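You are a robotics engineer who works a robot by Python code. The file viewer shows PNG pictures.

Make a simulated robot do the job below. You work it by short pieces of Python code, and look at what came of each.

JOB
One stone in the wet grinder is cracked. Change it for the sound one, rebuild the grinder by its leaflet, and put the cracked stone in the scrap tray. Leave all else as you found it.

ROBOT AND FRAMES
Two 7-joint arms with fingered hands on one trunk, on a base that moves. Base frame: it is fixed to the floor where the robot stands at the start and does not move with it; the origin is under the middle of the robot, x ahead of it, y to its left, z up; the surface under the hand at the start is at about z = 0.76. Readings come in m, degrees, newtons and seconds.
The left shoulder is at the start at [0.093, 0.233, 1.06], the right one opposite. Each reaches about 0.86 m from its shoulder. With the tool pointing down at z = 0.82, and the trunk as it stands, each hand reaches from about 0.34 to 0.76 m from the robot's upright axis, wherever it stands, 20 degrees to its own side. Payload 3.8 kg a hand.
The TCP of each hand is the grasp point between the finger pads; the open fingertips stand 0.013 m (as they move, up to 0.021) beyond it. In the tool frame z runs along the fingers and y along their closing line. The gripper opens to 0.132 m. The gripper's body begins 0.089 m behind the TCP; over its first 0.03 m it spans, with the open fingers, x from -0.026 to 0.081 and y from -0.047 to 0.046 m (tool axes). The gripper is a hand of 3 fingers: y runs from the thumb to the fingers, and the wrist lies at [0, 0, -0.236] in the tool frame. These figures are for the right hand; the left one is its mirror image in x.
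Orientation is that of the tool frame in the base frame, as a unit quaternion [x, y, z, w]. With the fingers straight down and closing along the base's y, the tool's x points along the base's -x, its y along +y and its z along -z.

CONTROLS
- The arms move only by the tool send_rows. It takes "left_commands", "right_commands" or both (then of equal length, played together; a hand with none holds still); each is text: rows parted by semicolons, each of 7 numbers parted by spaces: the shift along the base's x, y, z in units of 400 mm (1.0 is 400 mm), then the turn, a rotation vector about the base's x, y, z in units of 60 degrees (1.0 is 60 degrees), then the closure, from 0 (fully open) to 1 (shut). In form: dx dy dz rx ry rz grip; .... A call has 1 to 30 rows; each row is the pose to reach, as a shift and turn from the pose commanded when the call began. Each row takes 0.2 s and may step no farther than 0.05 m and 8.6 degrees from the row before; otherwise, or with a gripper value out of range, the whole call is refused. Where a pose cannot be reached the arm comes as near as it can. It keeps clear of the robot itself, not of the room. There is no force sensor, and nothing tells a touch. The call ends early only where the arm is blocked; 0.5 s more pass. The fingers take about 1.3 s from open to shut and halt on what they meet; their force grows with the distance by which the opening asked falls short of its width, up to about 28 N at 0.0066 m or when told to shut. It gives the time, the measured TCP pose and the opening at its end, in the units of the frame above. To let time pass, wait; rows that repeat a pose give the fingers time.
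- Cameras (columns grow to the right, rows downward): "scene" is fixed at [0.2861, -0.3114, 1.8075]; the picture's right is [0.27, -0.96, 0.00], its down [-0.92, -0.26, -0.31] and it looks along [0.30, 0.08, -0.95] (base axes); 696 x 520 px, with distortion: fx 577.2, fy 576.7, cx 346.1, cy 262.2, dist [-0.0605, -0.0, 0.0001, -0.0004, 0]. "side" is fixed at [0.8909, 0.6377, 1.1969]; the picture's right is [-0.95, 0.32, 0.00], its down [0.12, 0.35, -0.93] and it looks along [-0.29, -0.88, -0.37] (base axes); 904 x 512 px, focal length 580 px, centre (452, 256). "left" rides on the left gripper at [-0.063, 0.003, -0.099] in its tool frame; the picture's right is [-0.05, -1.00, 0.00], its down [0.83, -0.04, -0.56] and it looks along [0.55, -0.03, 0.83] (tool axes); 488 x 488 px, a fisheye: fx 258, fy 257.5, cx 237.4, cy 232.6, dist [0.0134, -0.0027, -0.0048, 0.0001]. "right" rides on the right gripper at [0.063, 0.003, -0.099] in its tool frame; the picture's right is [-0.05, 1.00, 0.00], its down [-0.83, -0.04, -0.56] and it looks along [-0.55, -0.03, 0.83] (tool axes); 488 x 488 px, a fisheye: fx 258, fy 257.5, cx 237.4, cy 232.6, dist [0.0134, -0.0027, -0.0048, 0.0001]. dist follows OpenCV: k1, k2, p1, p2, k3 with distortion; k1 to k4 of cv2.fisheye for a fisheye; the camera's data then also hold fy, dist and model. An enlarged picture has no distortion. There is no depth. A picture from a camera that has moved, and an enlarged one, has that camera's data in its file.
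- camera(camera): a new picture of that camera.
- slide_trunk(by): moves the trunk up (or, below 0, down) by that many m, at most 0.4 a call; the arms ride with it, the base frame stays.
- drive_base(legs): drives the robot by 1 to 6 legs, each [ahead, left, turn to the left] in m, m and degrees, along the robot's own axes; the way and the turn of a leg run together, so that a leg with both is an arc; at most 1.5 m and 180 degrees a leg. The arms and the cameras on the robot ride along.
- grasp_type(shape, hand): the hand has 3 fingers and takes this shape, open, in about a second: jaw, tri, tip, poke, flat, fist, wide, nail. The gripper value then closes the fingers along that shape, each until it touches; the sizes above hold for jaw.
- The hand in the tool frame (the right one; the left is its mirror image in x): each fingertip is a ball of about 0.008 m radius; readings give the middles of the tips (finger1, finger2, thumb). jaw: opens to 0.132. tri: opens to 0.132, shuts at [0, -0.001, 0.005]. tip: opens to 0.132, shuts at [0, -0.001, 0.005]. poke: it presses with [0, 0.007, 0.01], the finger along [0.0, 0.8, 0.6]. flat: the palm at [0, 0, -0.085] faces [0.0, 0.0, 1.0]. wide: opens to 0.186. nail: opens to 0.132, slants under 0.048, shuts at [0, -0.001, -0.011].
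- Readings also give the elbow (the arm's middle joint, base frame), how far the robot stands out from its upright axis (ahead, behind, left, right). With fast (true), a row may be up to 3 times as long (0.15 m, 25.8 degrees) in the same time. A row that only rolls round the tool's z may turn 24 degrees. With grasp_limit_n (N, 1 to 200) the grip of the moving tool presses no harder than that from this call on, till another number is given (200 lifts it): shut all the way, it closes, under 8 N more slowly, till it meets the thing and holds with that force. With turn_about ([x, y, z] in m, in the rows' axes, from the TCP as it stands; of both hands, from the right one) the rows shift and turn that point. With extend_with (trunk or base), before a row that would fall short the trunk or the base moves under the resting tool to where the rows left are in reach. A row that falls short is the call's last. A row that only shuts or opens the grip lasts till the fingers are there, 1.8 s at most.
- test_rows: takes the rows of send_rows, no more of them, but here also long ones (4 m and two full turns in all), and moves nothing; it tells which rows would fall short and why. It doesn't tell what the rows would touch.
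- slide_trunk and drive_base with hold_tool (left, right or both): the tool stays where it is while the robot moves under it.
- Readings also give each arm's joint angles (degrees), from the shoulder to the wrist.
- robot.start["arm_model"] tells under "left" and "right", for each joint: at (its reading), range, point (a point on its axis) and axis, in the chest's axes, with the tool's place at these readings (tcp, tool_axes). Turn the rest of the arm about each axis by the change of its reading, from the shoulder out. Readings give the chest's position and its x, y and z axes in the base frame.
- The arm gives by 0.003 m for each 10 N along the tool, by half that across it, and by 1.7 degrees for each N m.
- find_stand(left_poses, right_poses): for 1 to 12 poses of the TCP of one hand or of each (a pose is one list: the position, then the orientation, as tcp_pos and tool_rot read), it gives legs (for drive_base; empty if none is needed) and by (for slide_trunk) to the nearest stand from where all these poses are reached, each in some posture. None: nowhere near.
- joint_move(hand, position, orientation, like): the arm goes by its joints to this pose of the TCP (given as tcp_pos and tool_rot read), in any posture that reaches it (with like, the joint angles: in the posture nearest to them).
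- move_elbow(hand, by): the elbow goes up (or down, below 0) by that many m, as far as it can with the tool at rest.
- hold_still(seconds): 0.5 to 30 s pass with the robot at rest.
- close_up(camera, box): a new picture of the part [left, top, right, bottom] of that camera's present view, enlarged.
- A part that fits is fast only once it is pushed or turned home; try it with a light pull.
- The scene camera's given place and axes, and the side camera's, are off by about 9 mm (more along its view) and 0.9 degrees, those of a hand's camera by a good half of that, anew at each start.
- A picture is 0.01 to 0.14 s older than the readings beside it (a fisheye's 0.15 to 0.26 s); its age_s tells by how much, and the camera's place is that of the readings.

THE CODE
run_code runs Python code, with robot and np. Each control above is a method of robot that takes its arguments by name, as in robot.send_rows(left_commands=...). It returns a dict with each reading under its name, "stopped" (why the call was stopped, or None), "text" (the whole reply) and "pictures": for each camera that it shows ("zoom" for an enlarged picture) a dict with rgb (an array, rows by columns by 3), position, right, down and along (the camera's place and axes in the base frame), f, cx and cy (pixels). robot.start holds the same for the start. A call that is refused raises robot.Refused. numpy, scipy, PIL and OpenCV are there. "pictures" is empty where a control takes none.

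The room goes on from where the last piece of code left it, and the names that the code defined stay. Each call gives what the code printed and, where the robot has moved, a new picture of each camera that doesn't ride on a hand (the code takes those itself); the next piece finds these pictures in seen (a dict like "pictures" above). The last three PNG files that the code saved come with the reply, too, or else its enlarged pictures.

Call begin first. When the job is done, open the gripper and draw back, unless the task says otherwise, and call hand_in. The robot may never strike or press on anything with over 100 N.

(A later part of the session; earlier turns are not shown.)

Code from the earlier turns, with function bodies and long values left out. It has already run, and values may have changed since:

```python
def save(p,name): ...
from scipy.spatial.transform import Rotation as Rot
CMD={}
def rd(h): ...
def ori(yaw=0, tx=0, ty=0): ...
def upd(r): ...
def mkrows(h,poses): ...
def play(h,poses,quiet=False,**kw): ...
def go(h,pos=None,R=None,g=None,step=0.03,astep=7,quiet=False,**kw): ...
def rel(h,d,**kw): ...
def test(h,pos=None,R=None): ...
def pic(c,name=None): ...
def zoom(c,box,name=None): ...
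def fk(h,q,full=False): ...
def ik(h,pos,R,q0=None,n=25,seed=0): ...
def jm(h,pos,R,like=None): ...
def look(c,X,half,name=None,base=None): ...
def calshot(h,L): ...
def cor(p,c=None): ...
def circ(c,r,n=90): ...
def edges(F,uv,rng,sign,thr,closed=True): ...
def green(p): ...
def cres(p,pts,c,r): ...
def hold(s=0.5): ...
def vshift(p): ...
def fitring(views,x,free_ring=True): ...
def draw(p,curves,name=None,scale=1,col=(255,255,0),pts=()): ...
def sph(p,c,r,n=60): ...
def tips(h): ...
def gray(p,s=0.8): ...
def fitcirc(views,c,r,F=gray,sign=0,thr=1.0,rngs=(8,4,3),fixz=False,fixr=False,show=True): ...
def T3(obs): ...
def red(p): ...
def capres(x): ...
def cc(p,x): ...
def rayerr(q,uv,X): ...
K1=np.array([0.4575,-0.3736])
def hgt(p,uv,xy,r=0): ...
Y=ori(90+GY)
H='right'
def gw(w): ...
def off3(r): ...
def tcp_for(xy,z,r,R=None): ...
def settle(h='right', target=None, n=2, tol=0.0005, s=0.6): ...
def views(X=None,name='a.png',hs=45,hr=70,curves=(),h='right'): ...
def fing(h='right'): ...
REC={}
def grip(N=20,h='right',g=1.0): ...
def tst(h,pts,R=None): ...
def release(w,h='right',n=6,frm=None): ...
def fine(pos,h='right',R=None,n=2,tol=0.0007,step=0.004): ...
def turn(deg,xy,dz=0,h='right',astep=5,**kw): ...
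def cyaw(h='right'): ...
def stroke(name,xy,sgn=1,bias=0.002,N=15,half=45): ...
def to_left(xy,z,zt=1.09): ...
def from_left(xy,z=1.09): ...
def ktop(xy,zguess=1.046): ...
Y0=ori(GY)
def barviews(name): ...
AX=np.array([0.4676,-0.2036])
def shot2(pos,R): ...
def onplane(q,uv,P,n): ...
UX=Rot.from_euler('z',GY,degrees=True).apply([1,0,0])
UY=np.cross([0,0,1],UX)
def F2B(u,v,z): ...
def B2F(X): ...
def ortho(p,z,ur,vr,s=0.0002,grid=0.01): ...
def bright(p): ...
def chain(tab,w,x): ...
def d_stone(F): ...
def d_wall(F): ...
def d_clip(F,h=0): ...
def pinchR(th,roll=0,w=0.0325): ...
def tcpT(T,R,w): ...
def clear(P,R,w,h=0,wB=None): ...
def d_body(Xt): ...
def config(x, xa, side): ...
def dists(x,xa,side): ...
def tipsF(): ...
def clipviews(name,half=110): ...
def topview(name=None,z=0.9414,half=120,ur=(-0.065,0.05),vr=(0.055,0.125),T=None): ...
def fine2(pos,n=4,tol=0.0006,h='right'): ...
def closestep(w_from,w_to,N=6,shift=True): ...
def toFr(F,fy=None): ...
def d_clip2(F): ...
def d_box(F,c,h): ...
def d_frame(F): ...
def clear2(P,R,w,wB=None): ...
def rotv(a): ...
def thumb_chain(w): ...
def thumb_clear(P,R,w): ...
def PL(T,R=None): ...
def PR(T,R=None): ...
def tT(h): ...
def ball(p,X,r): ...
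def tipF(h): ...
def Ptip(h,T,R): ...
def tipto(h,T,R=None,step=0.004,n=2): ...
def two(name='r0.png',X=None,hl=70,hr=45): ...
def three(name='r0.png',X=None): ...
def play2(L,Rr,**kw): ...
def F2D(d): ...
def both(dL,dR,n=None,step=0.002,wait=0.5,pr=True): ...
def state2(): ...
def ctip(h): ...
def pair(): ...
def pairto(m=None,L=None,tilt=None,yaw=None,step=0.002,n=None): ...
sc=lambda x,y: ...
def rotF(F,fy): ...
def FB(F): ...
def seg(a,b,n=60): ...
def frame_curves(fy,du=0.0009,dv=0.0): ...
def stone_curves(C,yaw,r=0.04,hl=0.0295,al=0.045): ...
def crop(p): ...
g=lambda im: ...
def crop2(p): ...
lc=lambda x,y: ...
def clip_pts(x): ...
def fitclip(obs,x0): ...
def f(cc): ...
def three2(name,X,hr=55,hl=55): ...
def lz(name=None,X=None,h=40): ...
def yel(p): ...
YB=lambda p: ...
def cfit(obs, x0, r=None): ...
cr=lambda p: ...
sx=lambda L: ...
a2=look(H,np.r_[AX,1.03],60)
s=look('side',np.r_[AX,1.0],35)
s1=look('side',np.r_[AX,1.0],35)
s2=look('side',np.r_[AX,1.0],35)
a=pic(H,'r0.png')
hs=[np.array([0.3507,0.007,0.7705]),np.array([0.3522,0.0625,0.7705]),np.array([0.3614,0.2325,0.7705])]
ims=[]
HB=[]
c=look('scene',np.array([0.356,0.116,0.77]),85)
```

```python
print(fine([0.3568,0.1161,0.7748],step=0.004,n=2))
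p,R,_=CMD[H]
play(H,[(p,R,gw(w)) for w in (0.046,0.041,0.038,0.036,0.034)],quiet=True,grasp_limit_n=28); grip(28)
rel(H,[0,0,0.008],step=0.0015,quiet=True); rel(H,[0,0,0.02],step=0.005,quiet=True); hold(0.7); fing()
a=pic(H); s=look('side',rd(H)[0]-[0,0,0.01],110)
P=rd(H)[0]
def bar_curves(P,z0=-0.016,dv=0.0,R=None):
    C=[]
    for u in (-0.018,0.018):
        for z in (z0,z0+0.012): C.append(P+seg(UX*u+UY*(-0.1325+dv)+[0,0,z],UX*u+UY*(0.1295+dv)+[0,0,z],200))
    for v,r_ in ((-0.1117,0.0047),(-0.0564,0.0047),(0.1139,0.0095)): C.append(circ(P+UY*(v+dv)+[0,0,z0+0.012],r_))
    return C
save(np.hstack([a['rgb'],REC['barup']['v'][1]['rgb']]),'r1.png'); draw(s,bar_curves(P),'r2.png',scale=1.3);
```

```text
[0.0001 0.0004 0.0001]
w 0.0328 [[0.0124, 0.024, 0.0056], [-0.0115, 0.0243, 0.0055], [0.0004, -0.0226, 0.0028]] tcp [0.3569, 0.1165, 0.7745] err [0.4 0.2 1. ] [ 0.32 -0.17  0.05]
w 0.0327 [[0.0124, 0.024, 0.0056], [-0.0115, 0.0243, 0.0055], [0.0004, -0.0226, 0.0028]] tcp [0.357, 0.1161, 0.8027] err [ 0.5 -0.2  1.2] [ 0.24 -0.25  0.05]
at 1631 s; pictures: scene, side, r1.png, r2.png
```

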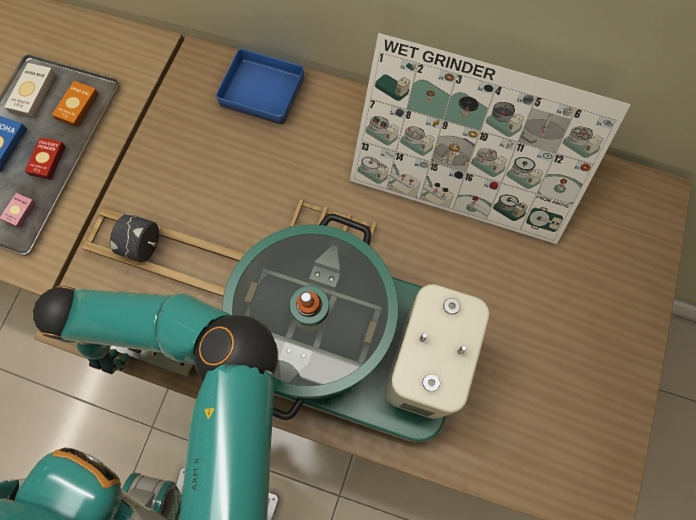

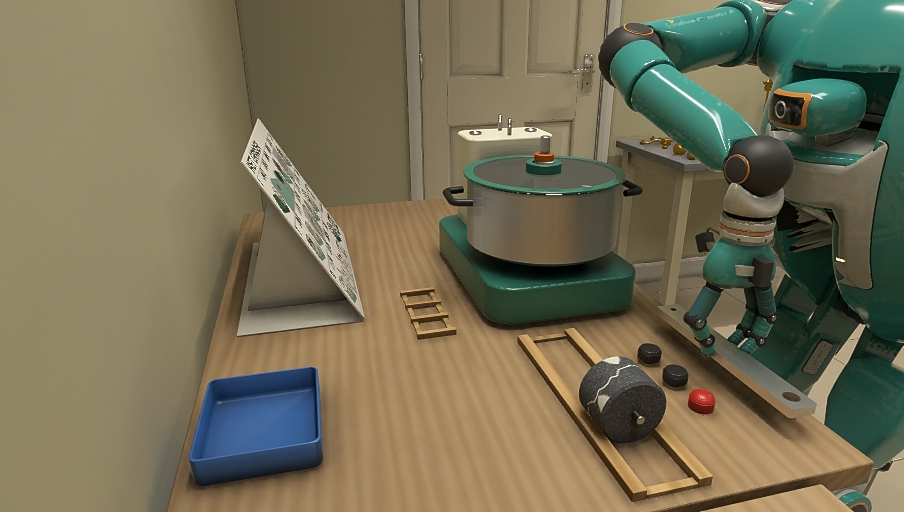

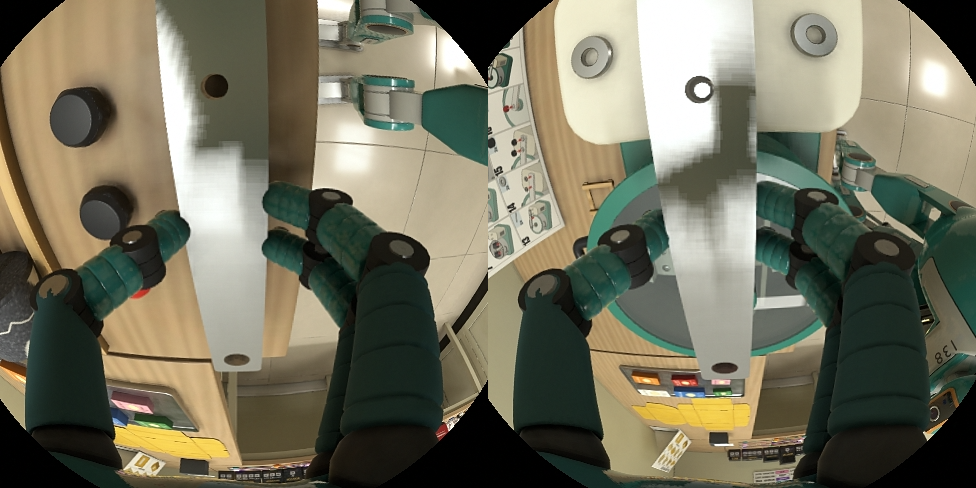

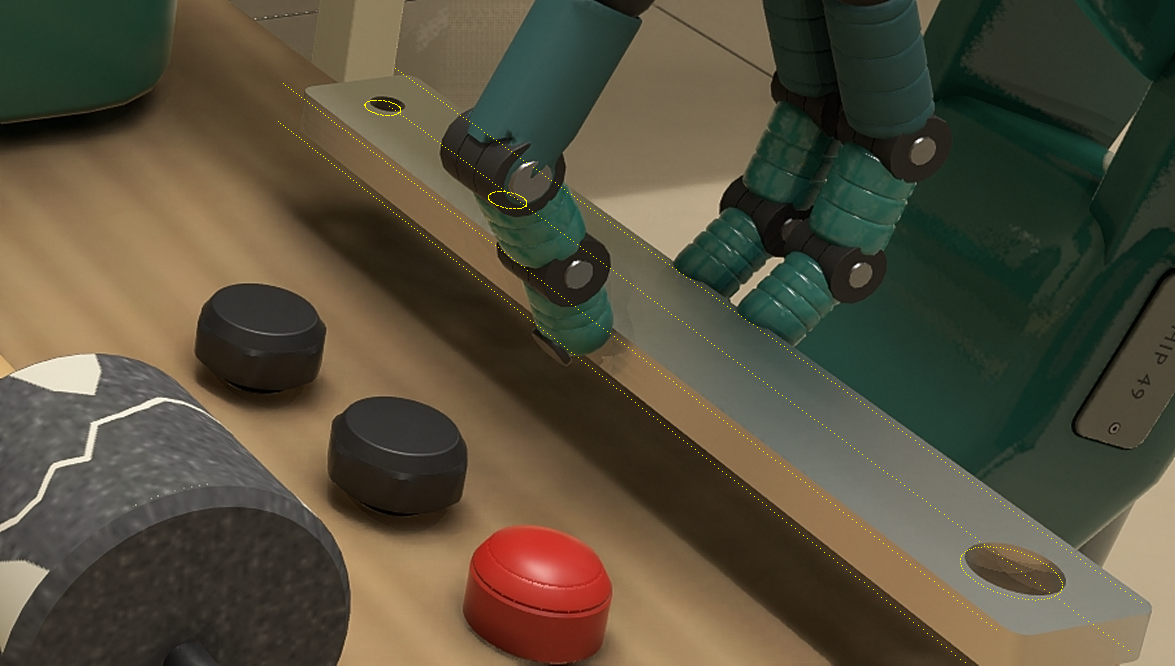

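```python
go(H,[0.375,0.11,0.95],step=0.015,quiet=True); go(H,[0.42,0.09,1.09],step=0.015,quiet=True)
go(H,[0.4610,-0.3173,1.09],step=0.02,quiet=True)
print(fine([0.4610,-0.3173,1.055],step=0.005,n=2)); fing()
P=rd(H)[0]
b=pic(H); k=look(H,np.r_[K1[:2],1.04],42,base=b); sh=look(H,np.r_[AX,1.04],42,base=b)
s=zoom('side',[480,95,580,170]); c=look('scene',np.r_[K1[:2],1.04],60)
save(np.hstack([b['rgb'],g(k['rgb']),g(sh['rgb'])]),'r1.png'); draw(s,bar_curves(P),'r2.png',scale=1.3);
```

```text
[ 0.0005 -0.0006  0.0001]
w 0.0325 [[0.0124, 0.024, 0.0056], [-0.0115, 0.0243, 0.0055], [0.0004, -0.0226, 0.0028]] tcp [0.4615, -0.3179, 1.0551] err [-0.2  0.   1.2] [ 0.4  -0.26  0.05]
at 1645 s; pictures: scene, side, r1.png, r2.png
```

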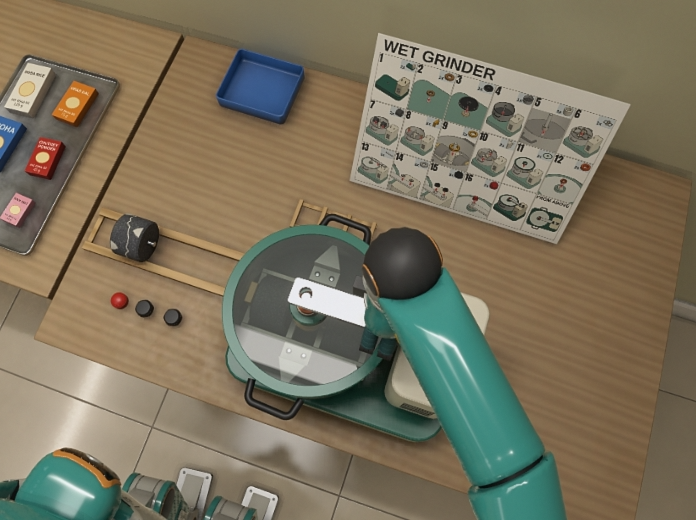

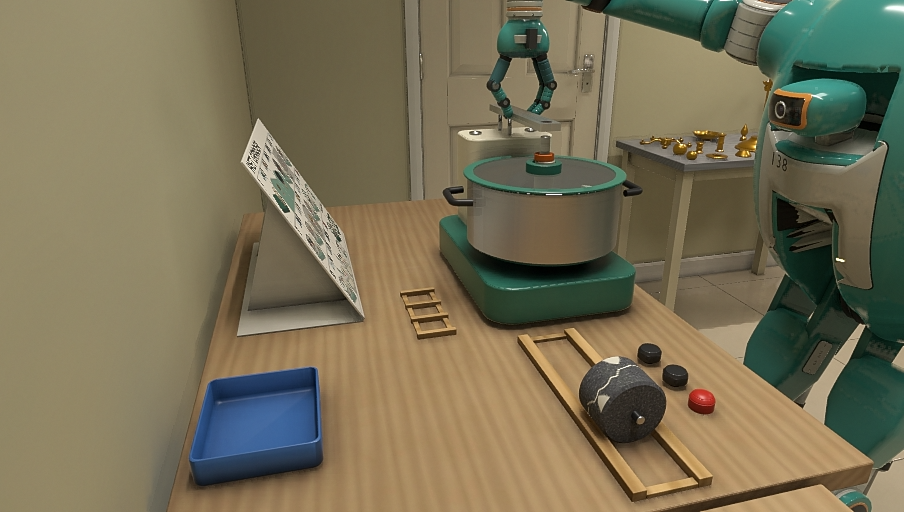

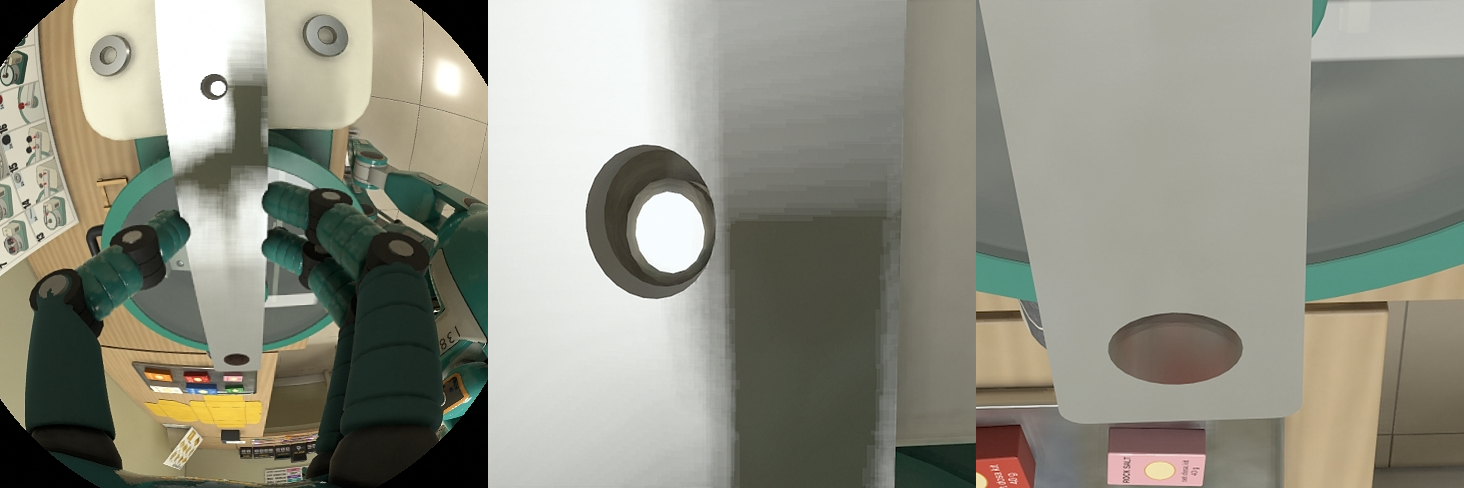

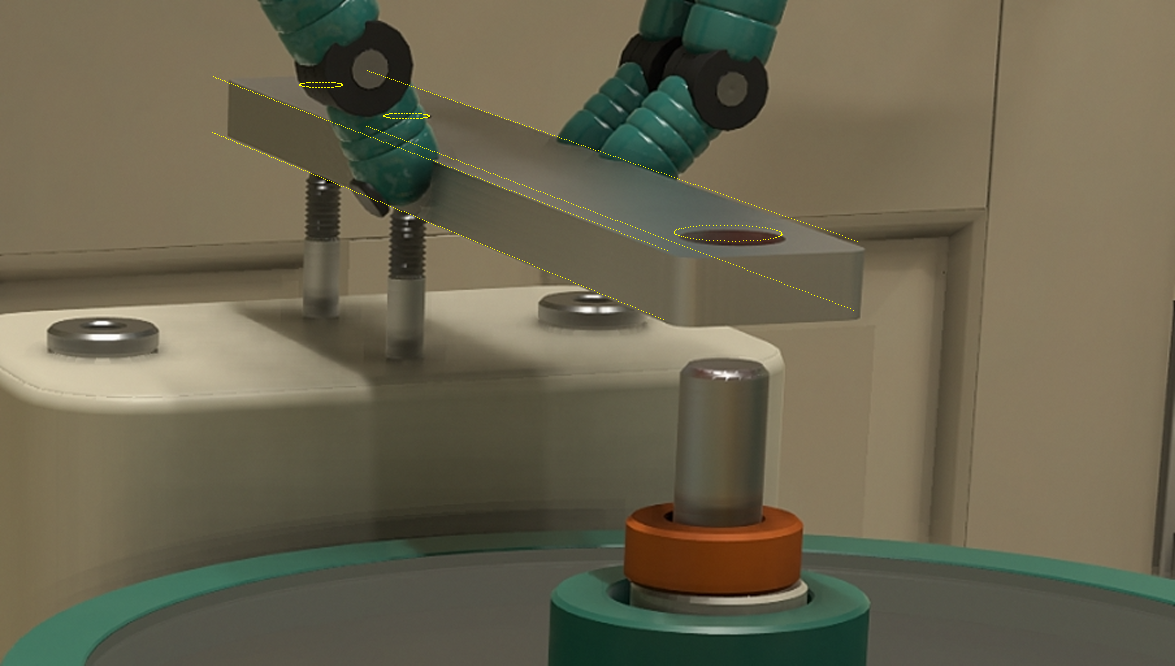

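```python
def kv():
    k=look(H,np.r_[K1[:2],rd(H)[0][2]-0.012],42); return g(k['rgb'])
rel(H,F2D([0.0004,0.0006,-0.0055]),step=0.001,quiet=True); hold(0.6); fing()
i0=kv(); c0=look('scene',np.r_[AX,1.035],35)
rel(H,[0,0,-0.005],step=0.001,quiet=True); hold(0.6); fing()
i1=kv(); c1=look('scene',np.r_[AX,1.035],35); s=zoom('side',[480,95,580,170])
save(np.vstack([np.hstack([i0,c0['rgb'][:488,100:600]]),np.hstack([i1,c1['rgb'][:488,100:600]])]),'r1.png'); draw(s,bar_curves(rd(H)[0]),'r2.png',scale=1.3);
```

```text
w 0.0325 [[0.0124, 0.024, 0.0056], [-0.0115, 0.0243, 0.0055], [0.0004, -0.0226, 0.0028]] tcp [0.4618, -0.3181, 1.0507] err [-0.4 -0.7  2.3] [ 0.32 -0.17  0.13]
w 0.0324 [[0.0124, 0.024, 0.0056], [-0.0115, 0.0243, 0.0055], [0.0004, -0.0226, 0.0028]] tcp [0.4626, -0.3179, 1.0458] err [ 0.4 -0.5  2.4] [ 0.15 -0.33  0.05]
at 1649 s; pictures: scene, side, r1.png, r2.png
```

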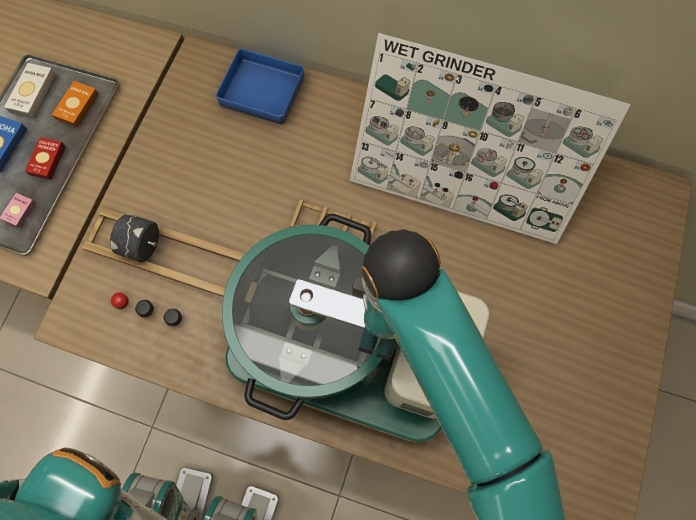

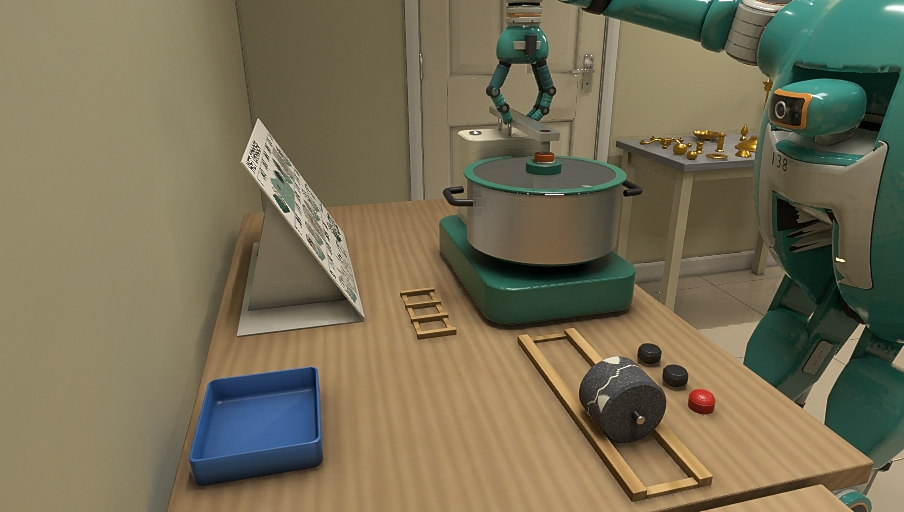

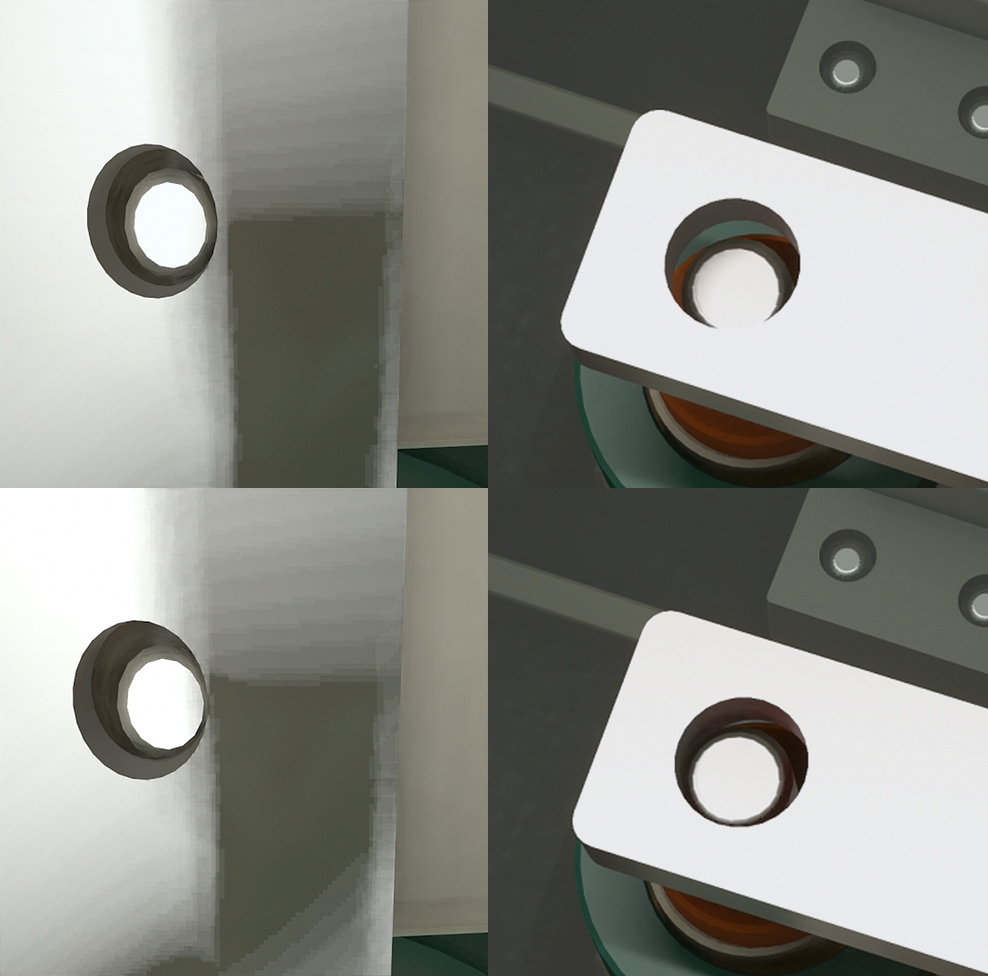

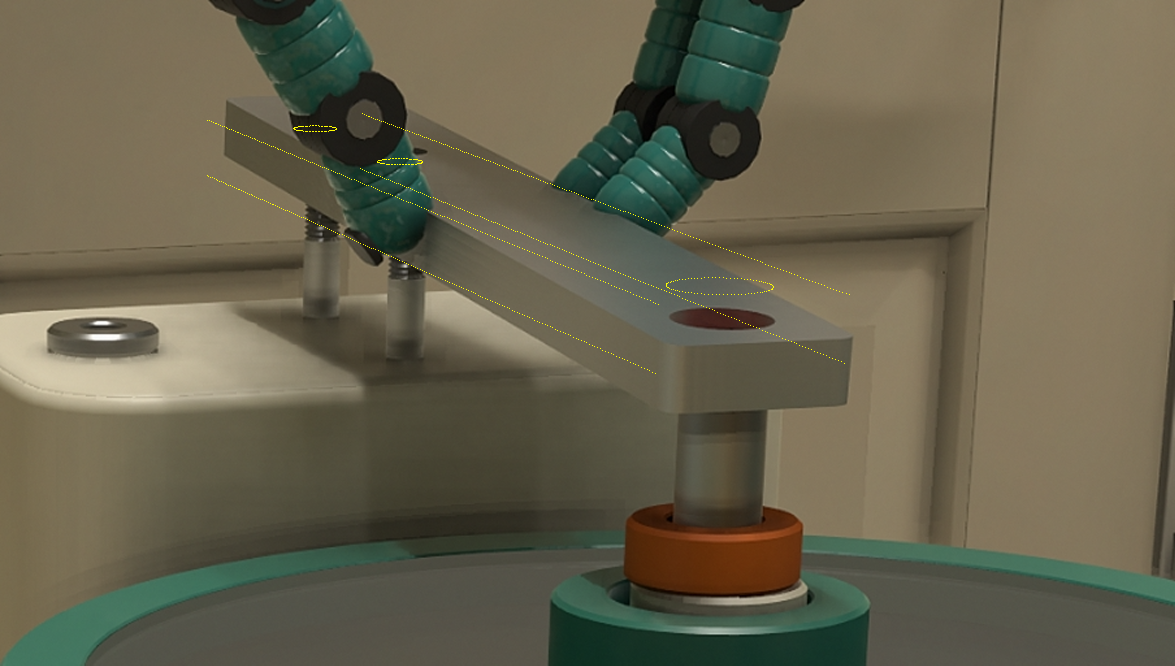

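```python
rel(H,F2D([-0.0005,0,0.005]),step=0.001,quiet=True); hold(0.7); fing()
i1=kv(); c1=look('scene',np.r_[AX,1.035],35); s=zoom('side',[480,95,580,170])
save(np.hstack([i1,c1['rgb'][:488,100:600]]),'r1.png'); draw(s,bar_curves(rd(H)[0]),'r2.png',scale=1.3);
```

```text
w 0.0324 [[0.0124, 0.024, 0.0056], [-0.0115, 0.0243, 0.0055], [0.0004, -0.0226, 0.0028]] tcp [0.4611, -0.3166, 1.0491] err [-0.6  0.7  0.7] [ 0.24 -0.25  0.21]
at 1651 s; pictures: scene, side, r1.png, r2.png
```

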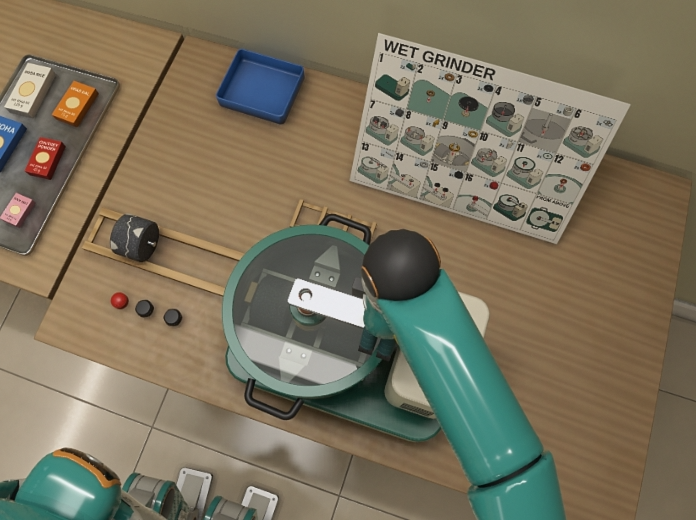

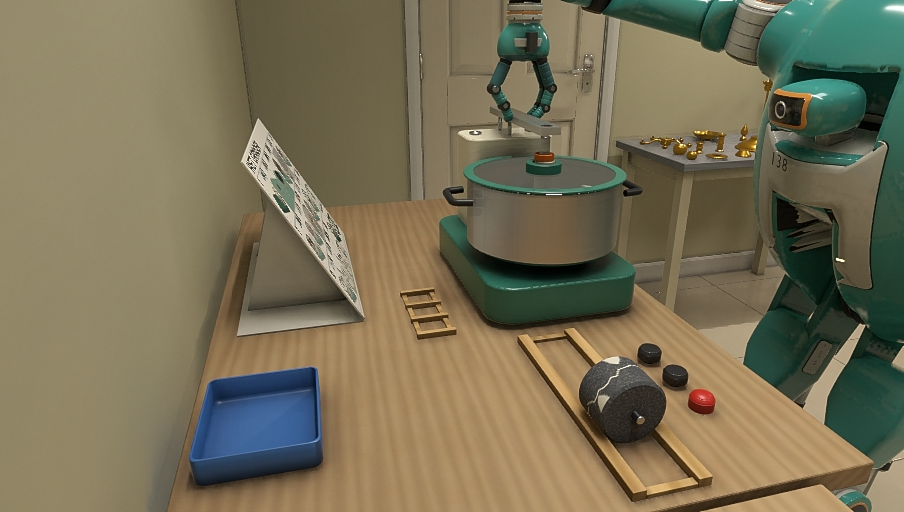

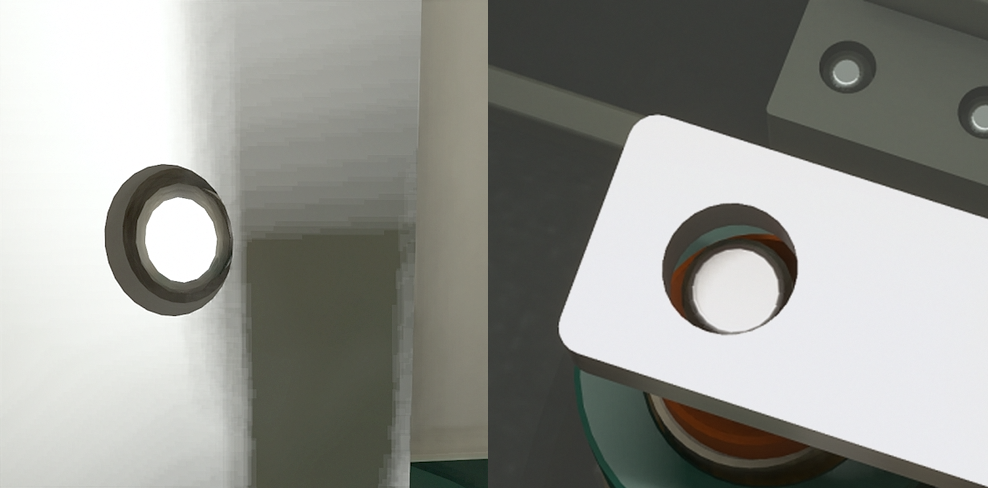

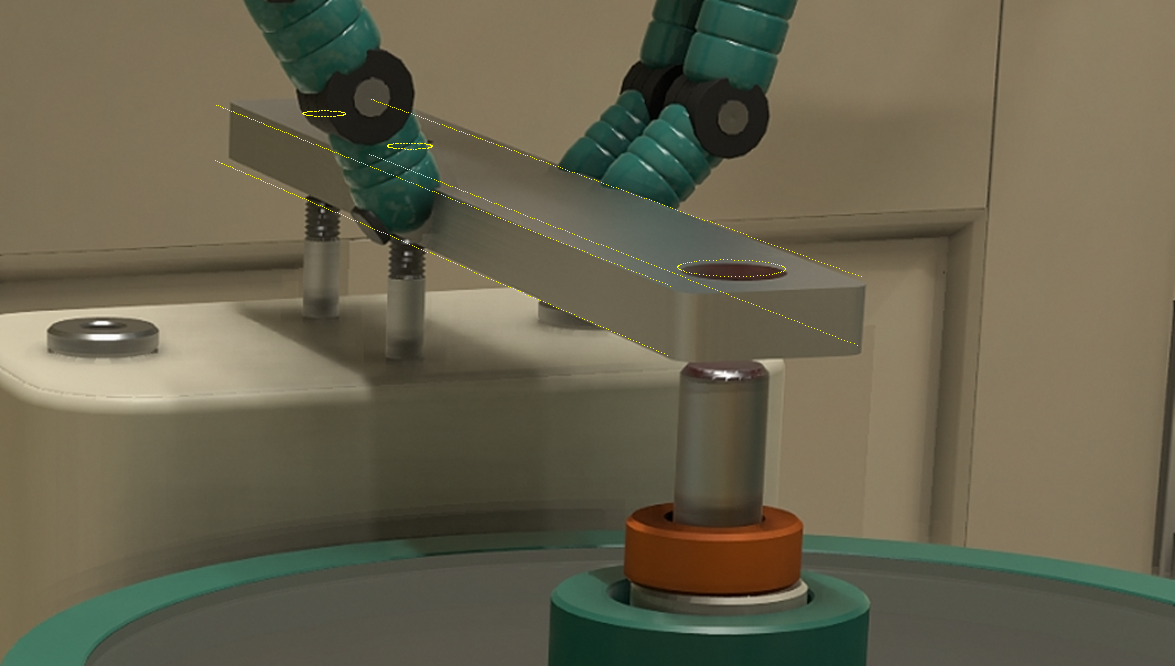

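```python
rel(H,[0,0,0.002],step=0.001,quiet=True)
Rb=Rot.from_euler('z',-0.3,degrees=True)*Y
go(H,CMD[H][0]+F2D([0.0003-0.0007,0.0003,0]),Rb,quiet=True)
ims=[]
for dz in (0.002,0.002,0.002):
    rel(H,[0,0,-dz],step=0.001,quiet=True); hold(0.6); print(rd(H)[0],CMD[H][0])
    s=zoom('side',[480,95,580,170]); ims.append(np.hstack([kv()[90:400,30:330],draw(s,bar_curves(rd(H)[0]))[50:360,120:720]]))
save(np.vstack(ims),'r1.png')
```

```text
[ 0.4611 -0.3189  1.0496] [ 0.4613 -0.317   1.0484]
[ 0.4611 -0.3189  1.0486] [ 0.4613 -0.317   1.0464]
[ 0.463  -0.3166  1.0446] [ 0.4613 -0.317   1.0444]
at 1656 s; pictures: scene, side, r1.png
```

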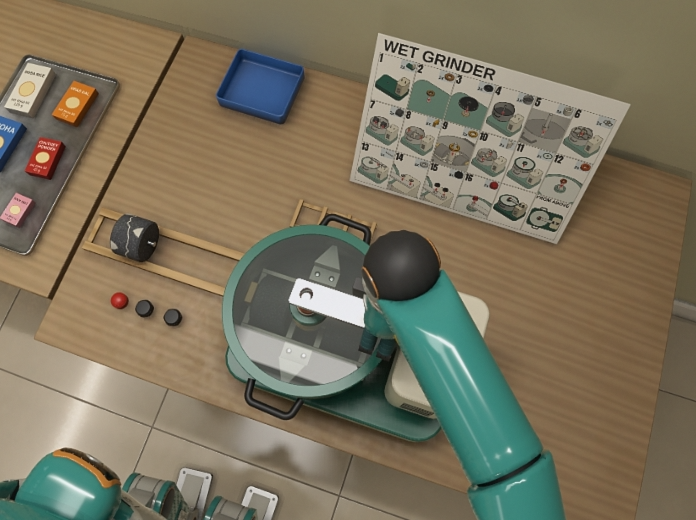

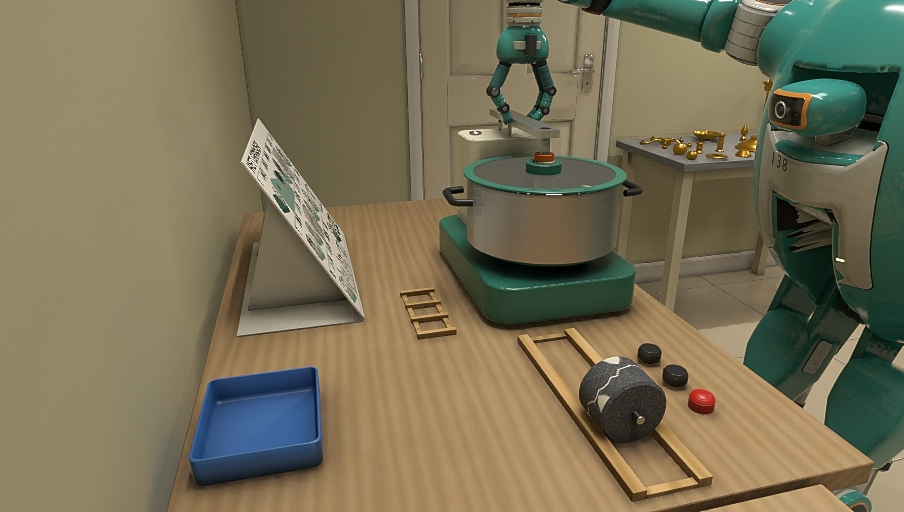

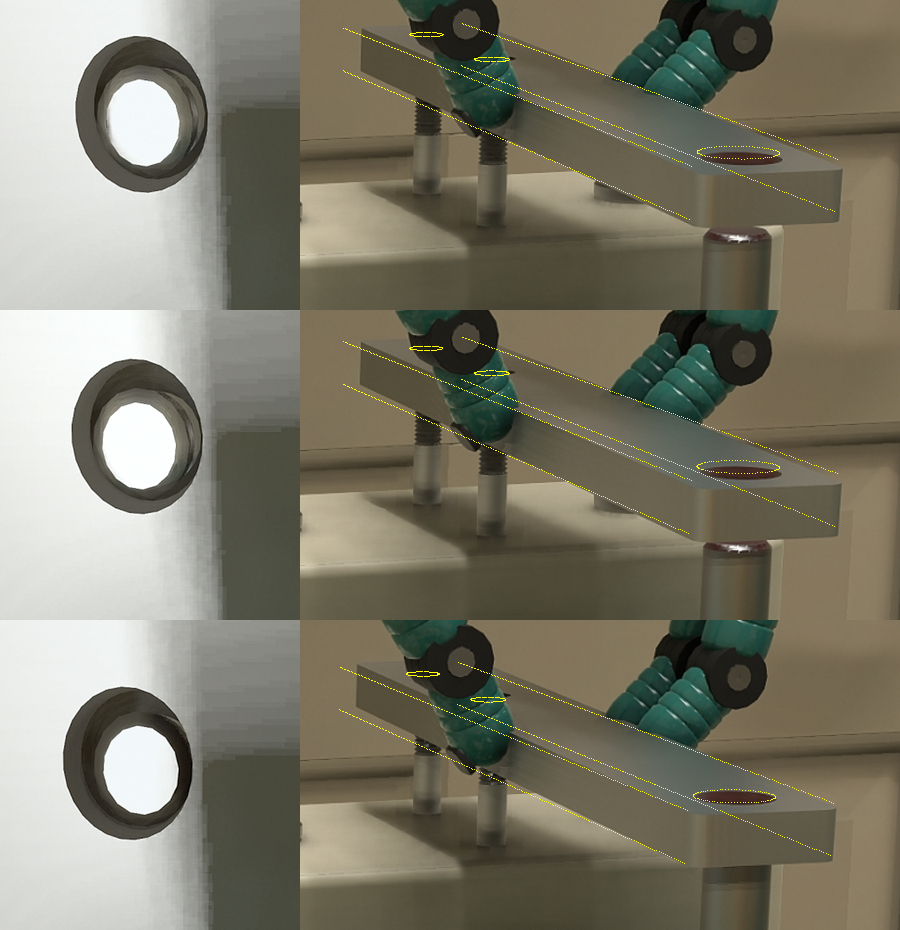

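```python
ims=[]
for d in ([-0.0004,0.0005,-0.008],[0,0,-0.011],[0,0,-0.0065]):
    rel(H,F2D(d),step=0.0015,quiet=True); hold(0.6); print(rd(H)[0],CMD[H][0])
    s=zoom('side',[480,95,580,170]); ims.append(np.hstack([kv()[90:400,30:330],draw(s,bar_curves(rd(H)[0]))[130:440,120:720]]))
save(np.vstack(ims),'r1.png')
```

```text
[ 0.462  -0.3172  1.0389] [ 0.4609 -0.3165  1.0364]
[ 0.4615 -0.3169  1.0281] [ 0.4609 -0.3165  1.0254]
[ 0.4615 -0.3165  1.0209] [ 0.4609 -0.3165  1.0189]
at 1663 s; pictures: scene, side, r1.png
```

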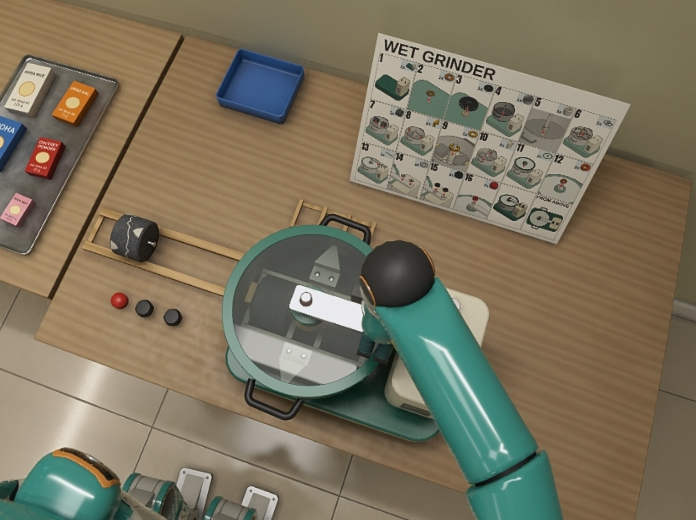

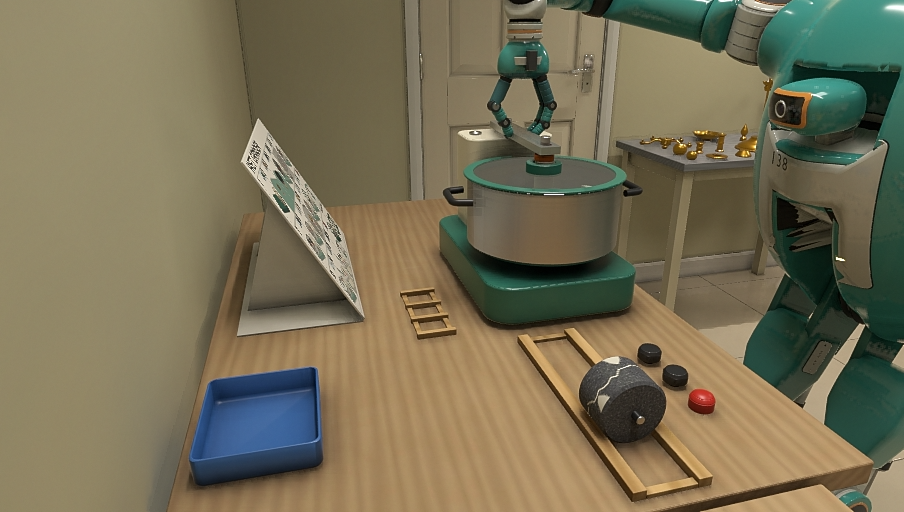

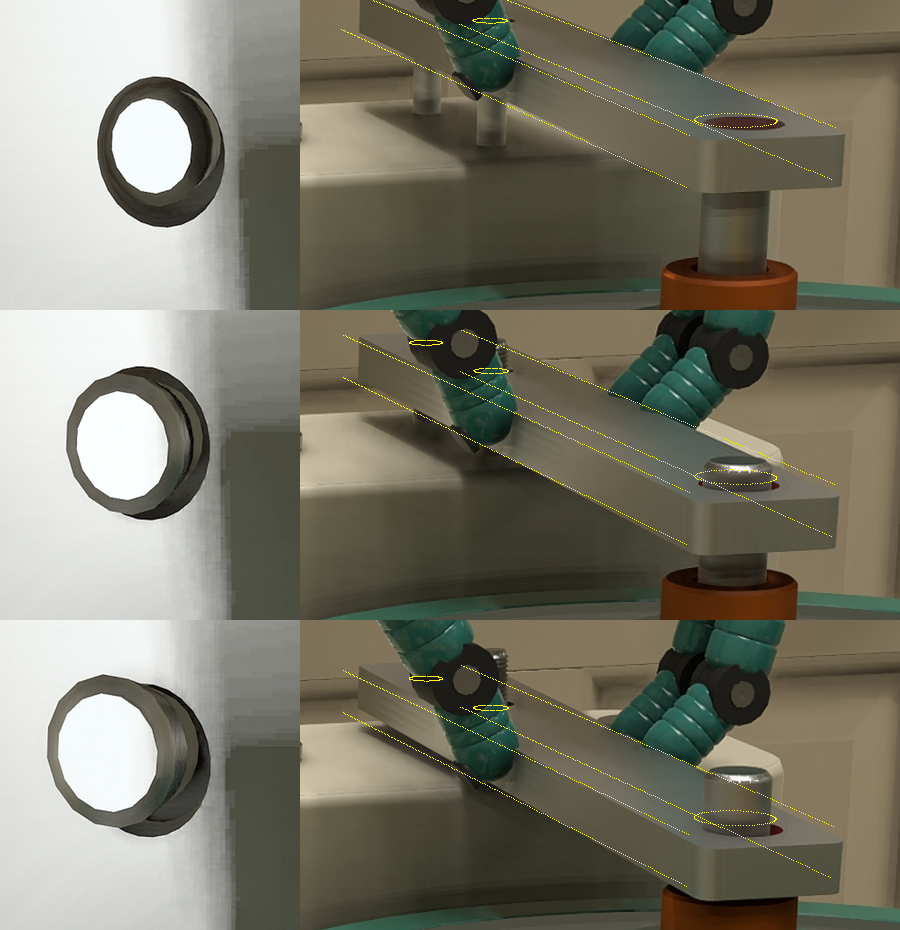

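```python
rel(H,F2D([0.0002,-0.0002,-0.0037]),step=0.001,quiet=True); hold(0.6); fing()
release(0.052,n=8)
rel(H,[0,0,0.05],step=0.008,quiet=True); go(H,R=Y,quiet=True); hold(0.6)
s=zoom('side',[480,95,580,170])
save(np.vstack([s['rgb'][150:512],REC['bar']['v'][0]['rgb'][150:512]]),'r1.png')
go(H,[0.515,-0.404,1.075],ori(40),quiet=True); go(H,[0.515,-0.404,1.07],Y0)
```

```text
w 0.0325 [[0.012, 0.0231, 0.0053], [-0.0115, 0.0243, 0.0055], [0.0004, -0.0226, 0.0028]] tcp [0.4618, -0.3161, 1.0193] err [0.7 0.6 4.1] [ 0.32 -0.17  0.02]
right t=1674.1 pos [ 0.5158 -0.404   1.0719] err mm [0.8 0.  1.9] deg [-0.  -0.1  0. ] w 0.0519
at 1674 s; pictures: scene, side, r1.png
```

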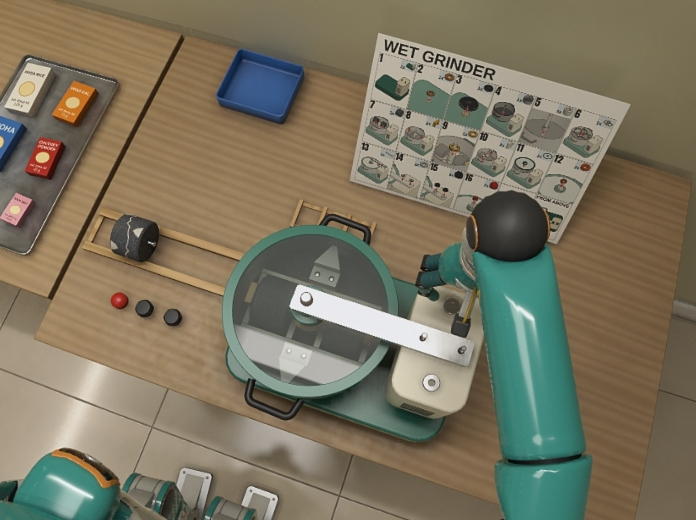

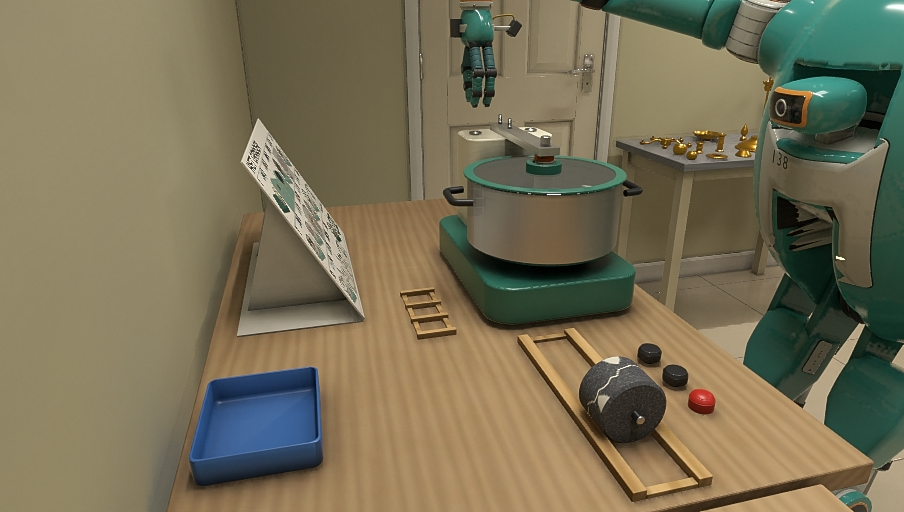

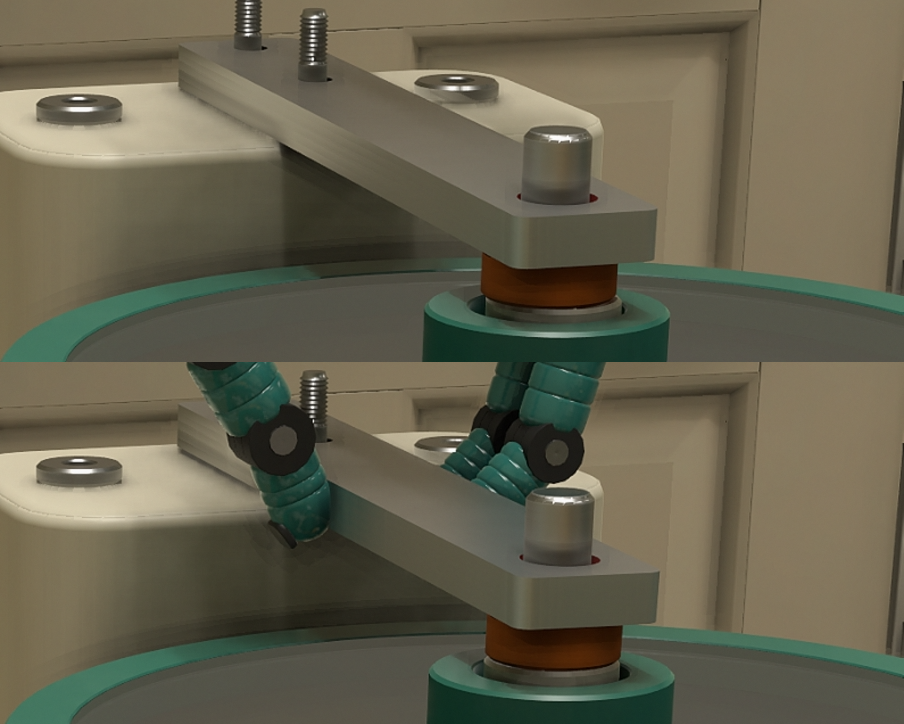

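```python
save(np.vstack([np.hstack([REC[k]['hand']['rgb'],REC[k]['side']['rgb'][:488,150:750]]) for k in ('w1','w2')]),'r0.png')
upd(robot.grasp_type(shape='nail',hand=H)); go(H,g=gw(0.025),quiet=True,grasp_limit_n=5); hold(1.0); fing()
print(fine([0.515,-0.404,1.03],step=0.008,n=1))
W1=np.array([0.5148,-0.4039,1.0055])
a=look(H,W1,70); s=look('side',W1+[0,0,0.008],35)
x=fitcirc([a],W1,0.012,rngs=(15,6,3),fixz=True)
save(np.hstack([draw(a,[circ(x[:3],x[3])]),draw(s,[circ(x[:3],x[3])])[:488,150:750]]),'r1.png')
```

```text
w 0.0247 [[0.012, 0.0198, -0.0101], [-0.0125, 0.0205, -0.0116], [0.0002, -0.022, -0.0118]] tcp [0.5157, -0.4041, 1.0722] err [ 0.7 -0.1  2.2] [-0.23  0.01  0.01]
[0.0014 0.0011 0.0006]
circ [ 0.5136 -0.4035  1.0055  0.012 ] med px 0.11 [60]
at 1682 s; pictures: scene, side, r0.png, r1.png
```

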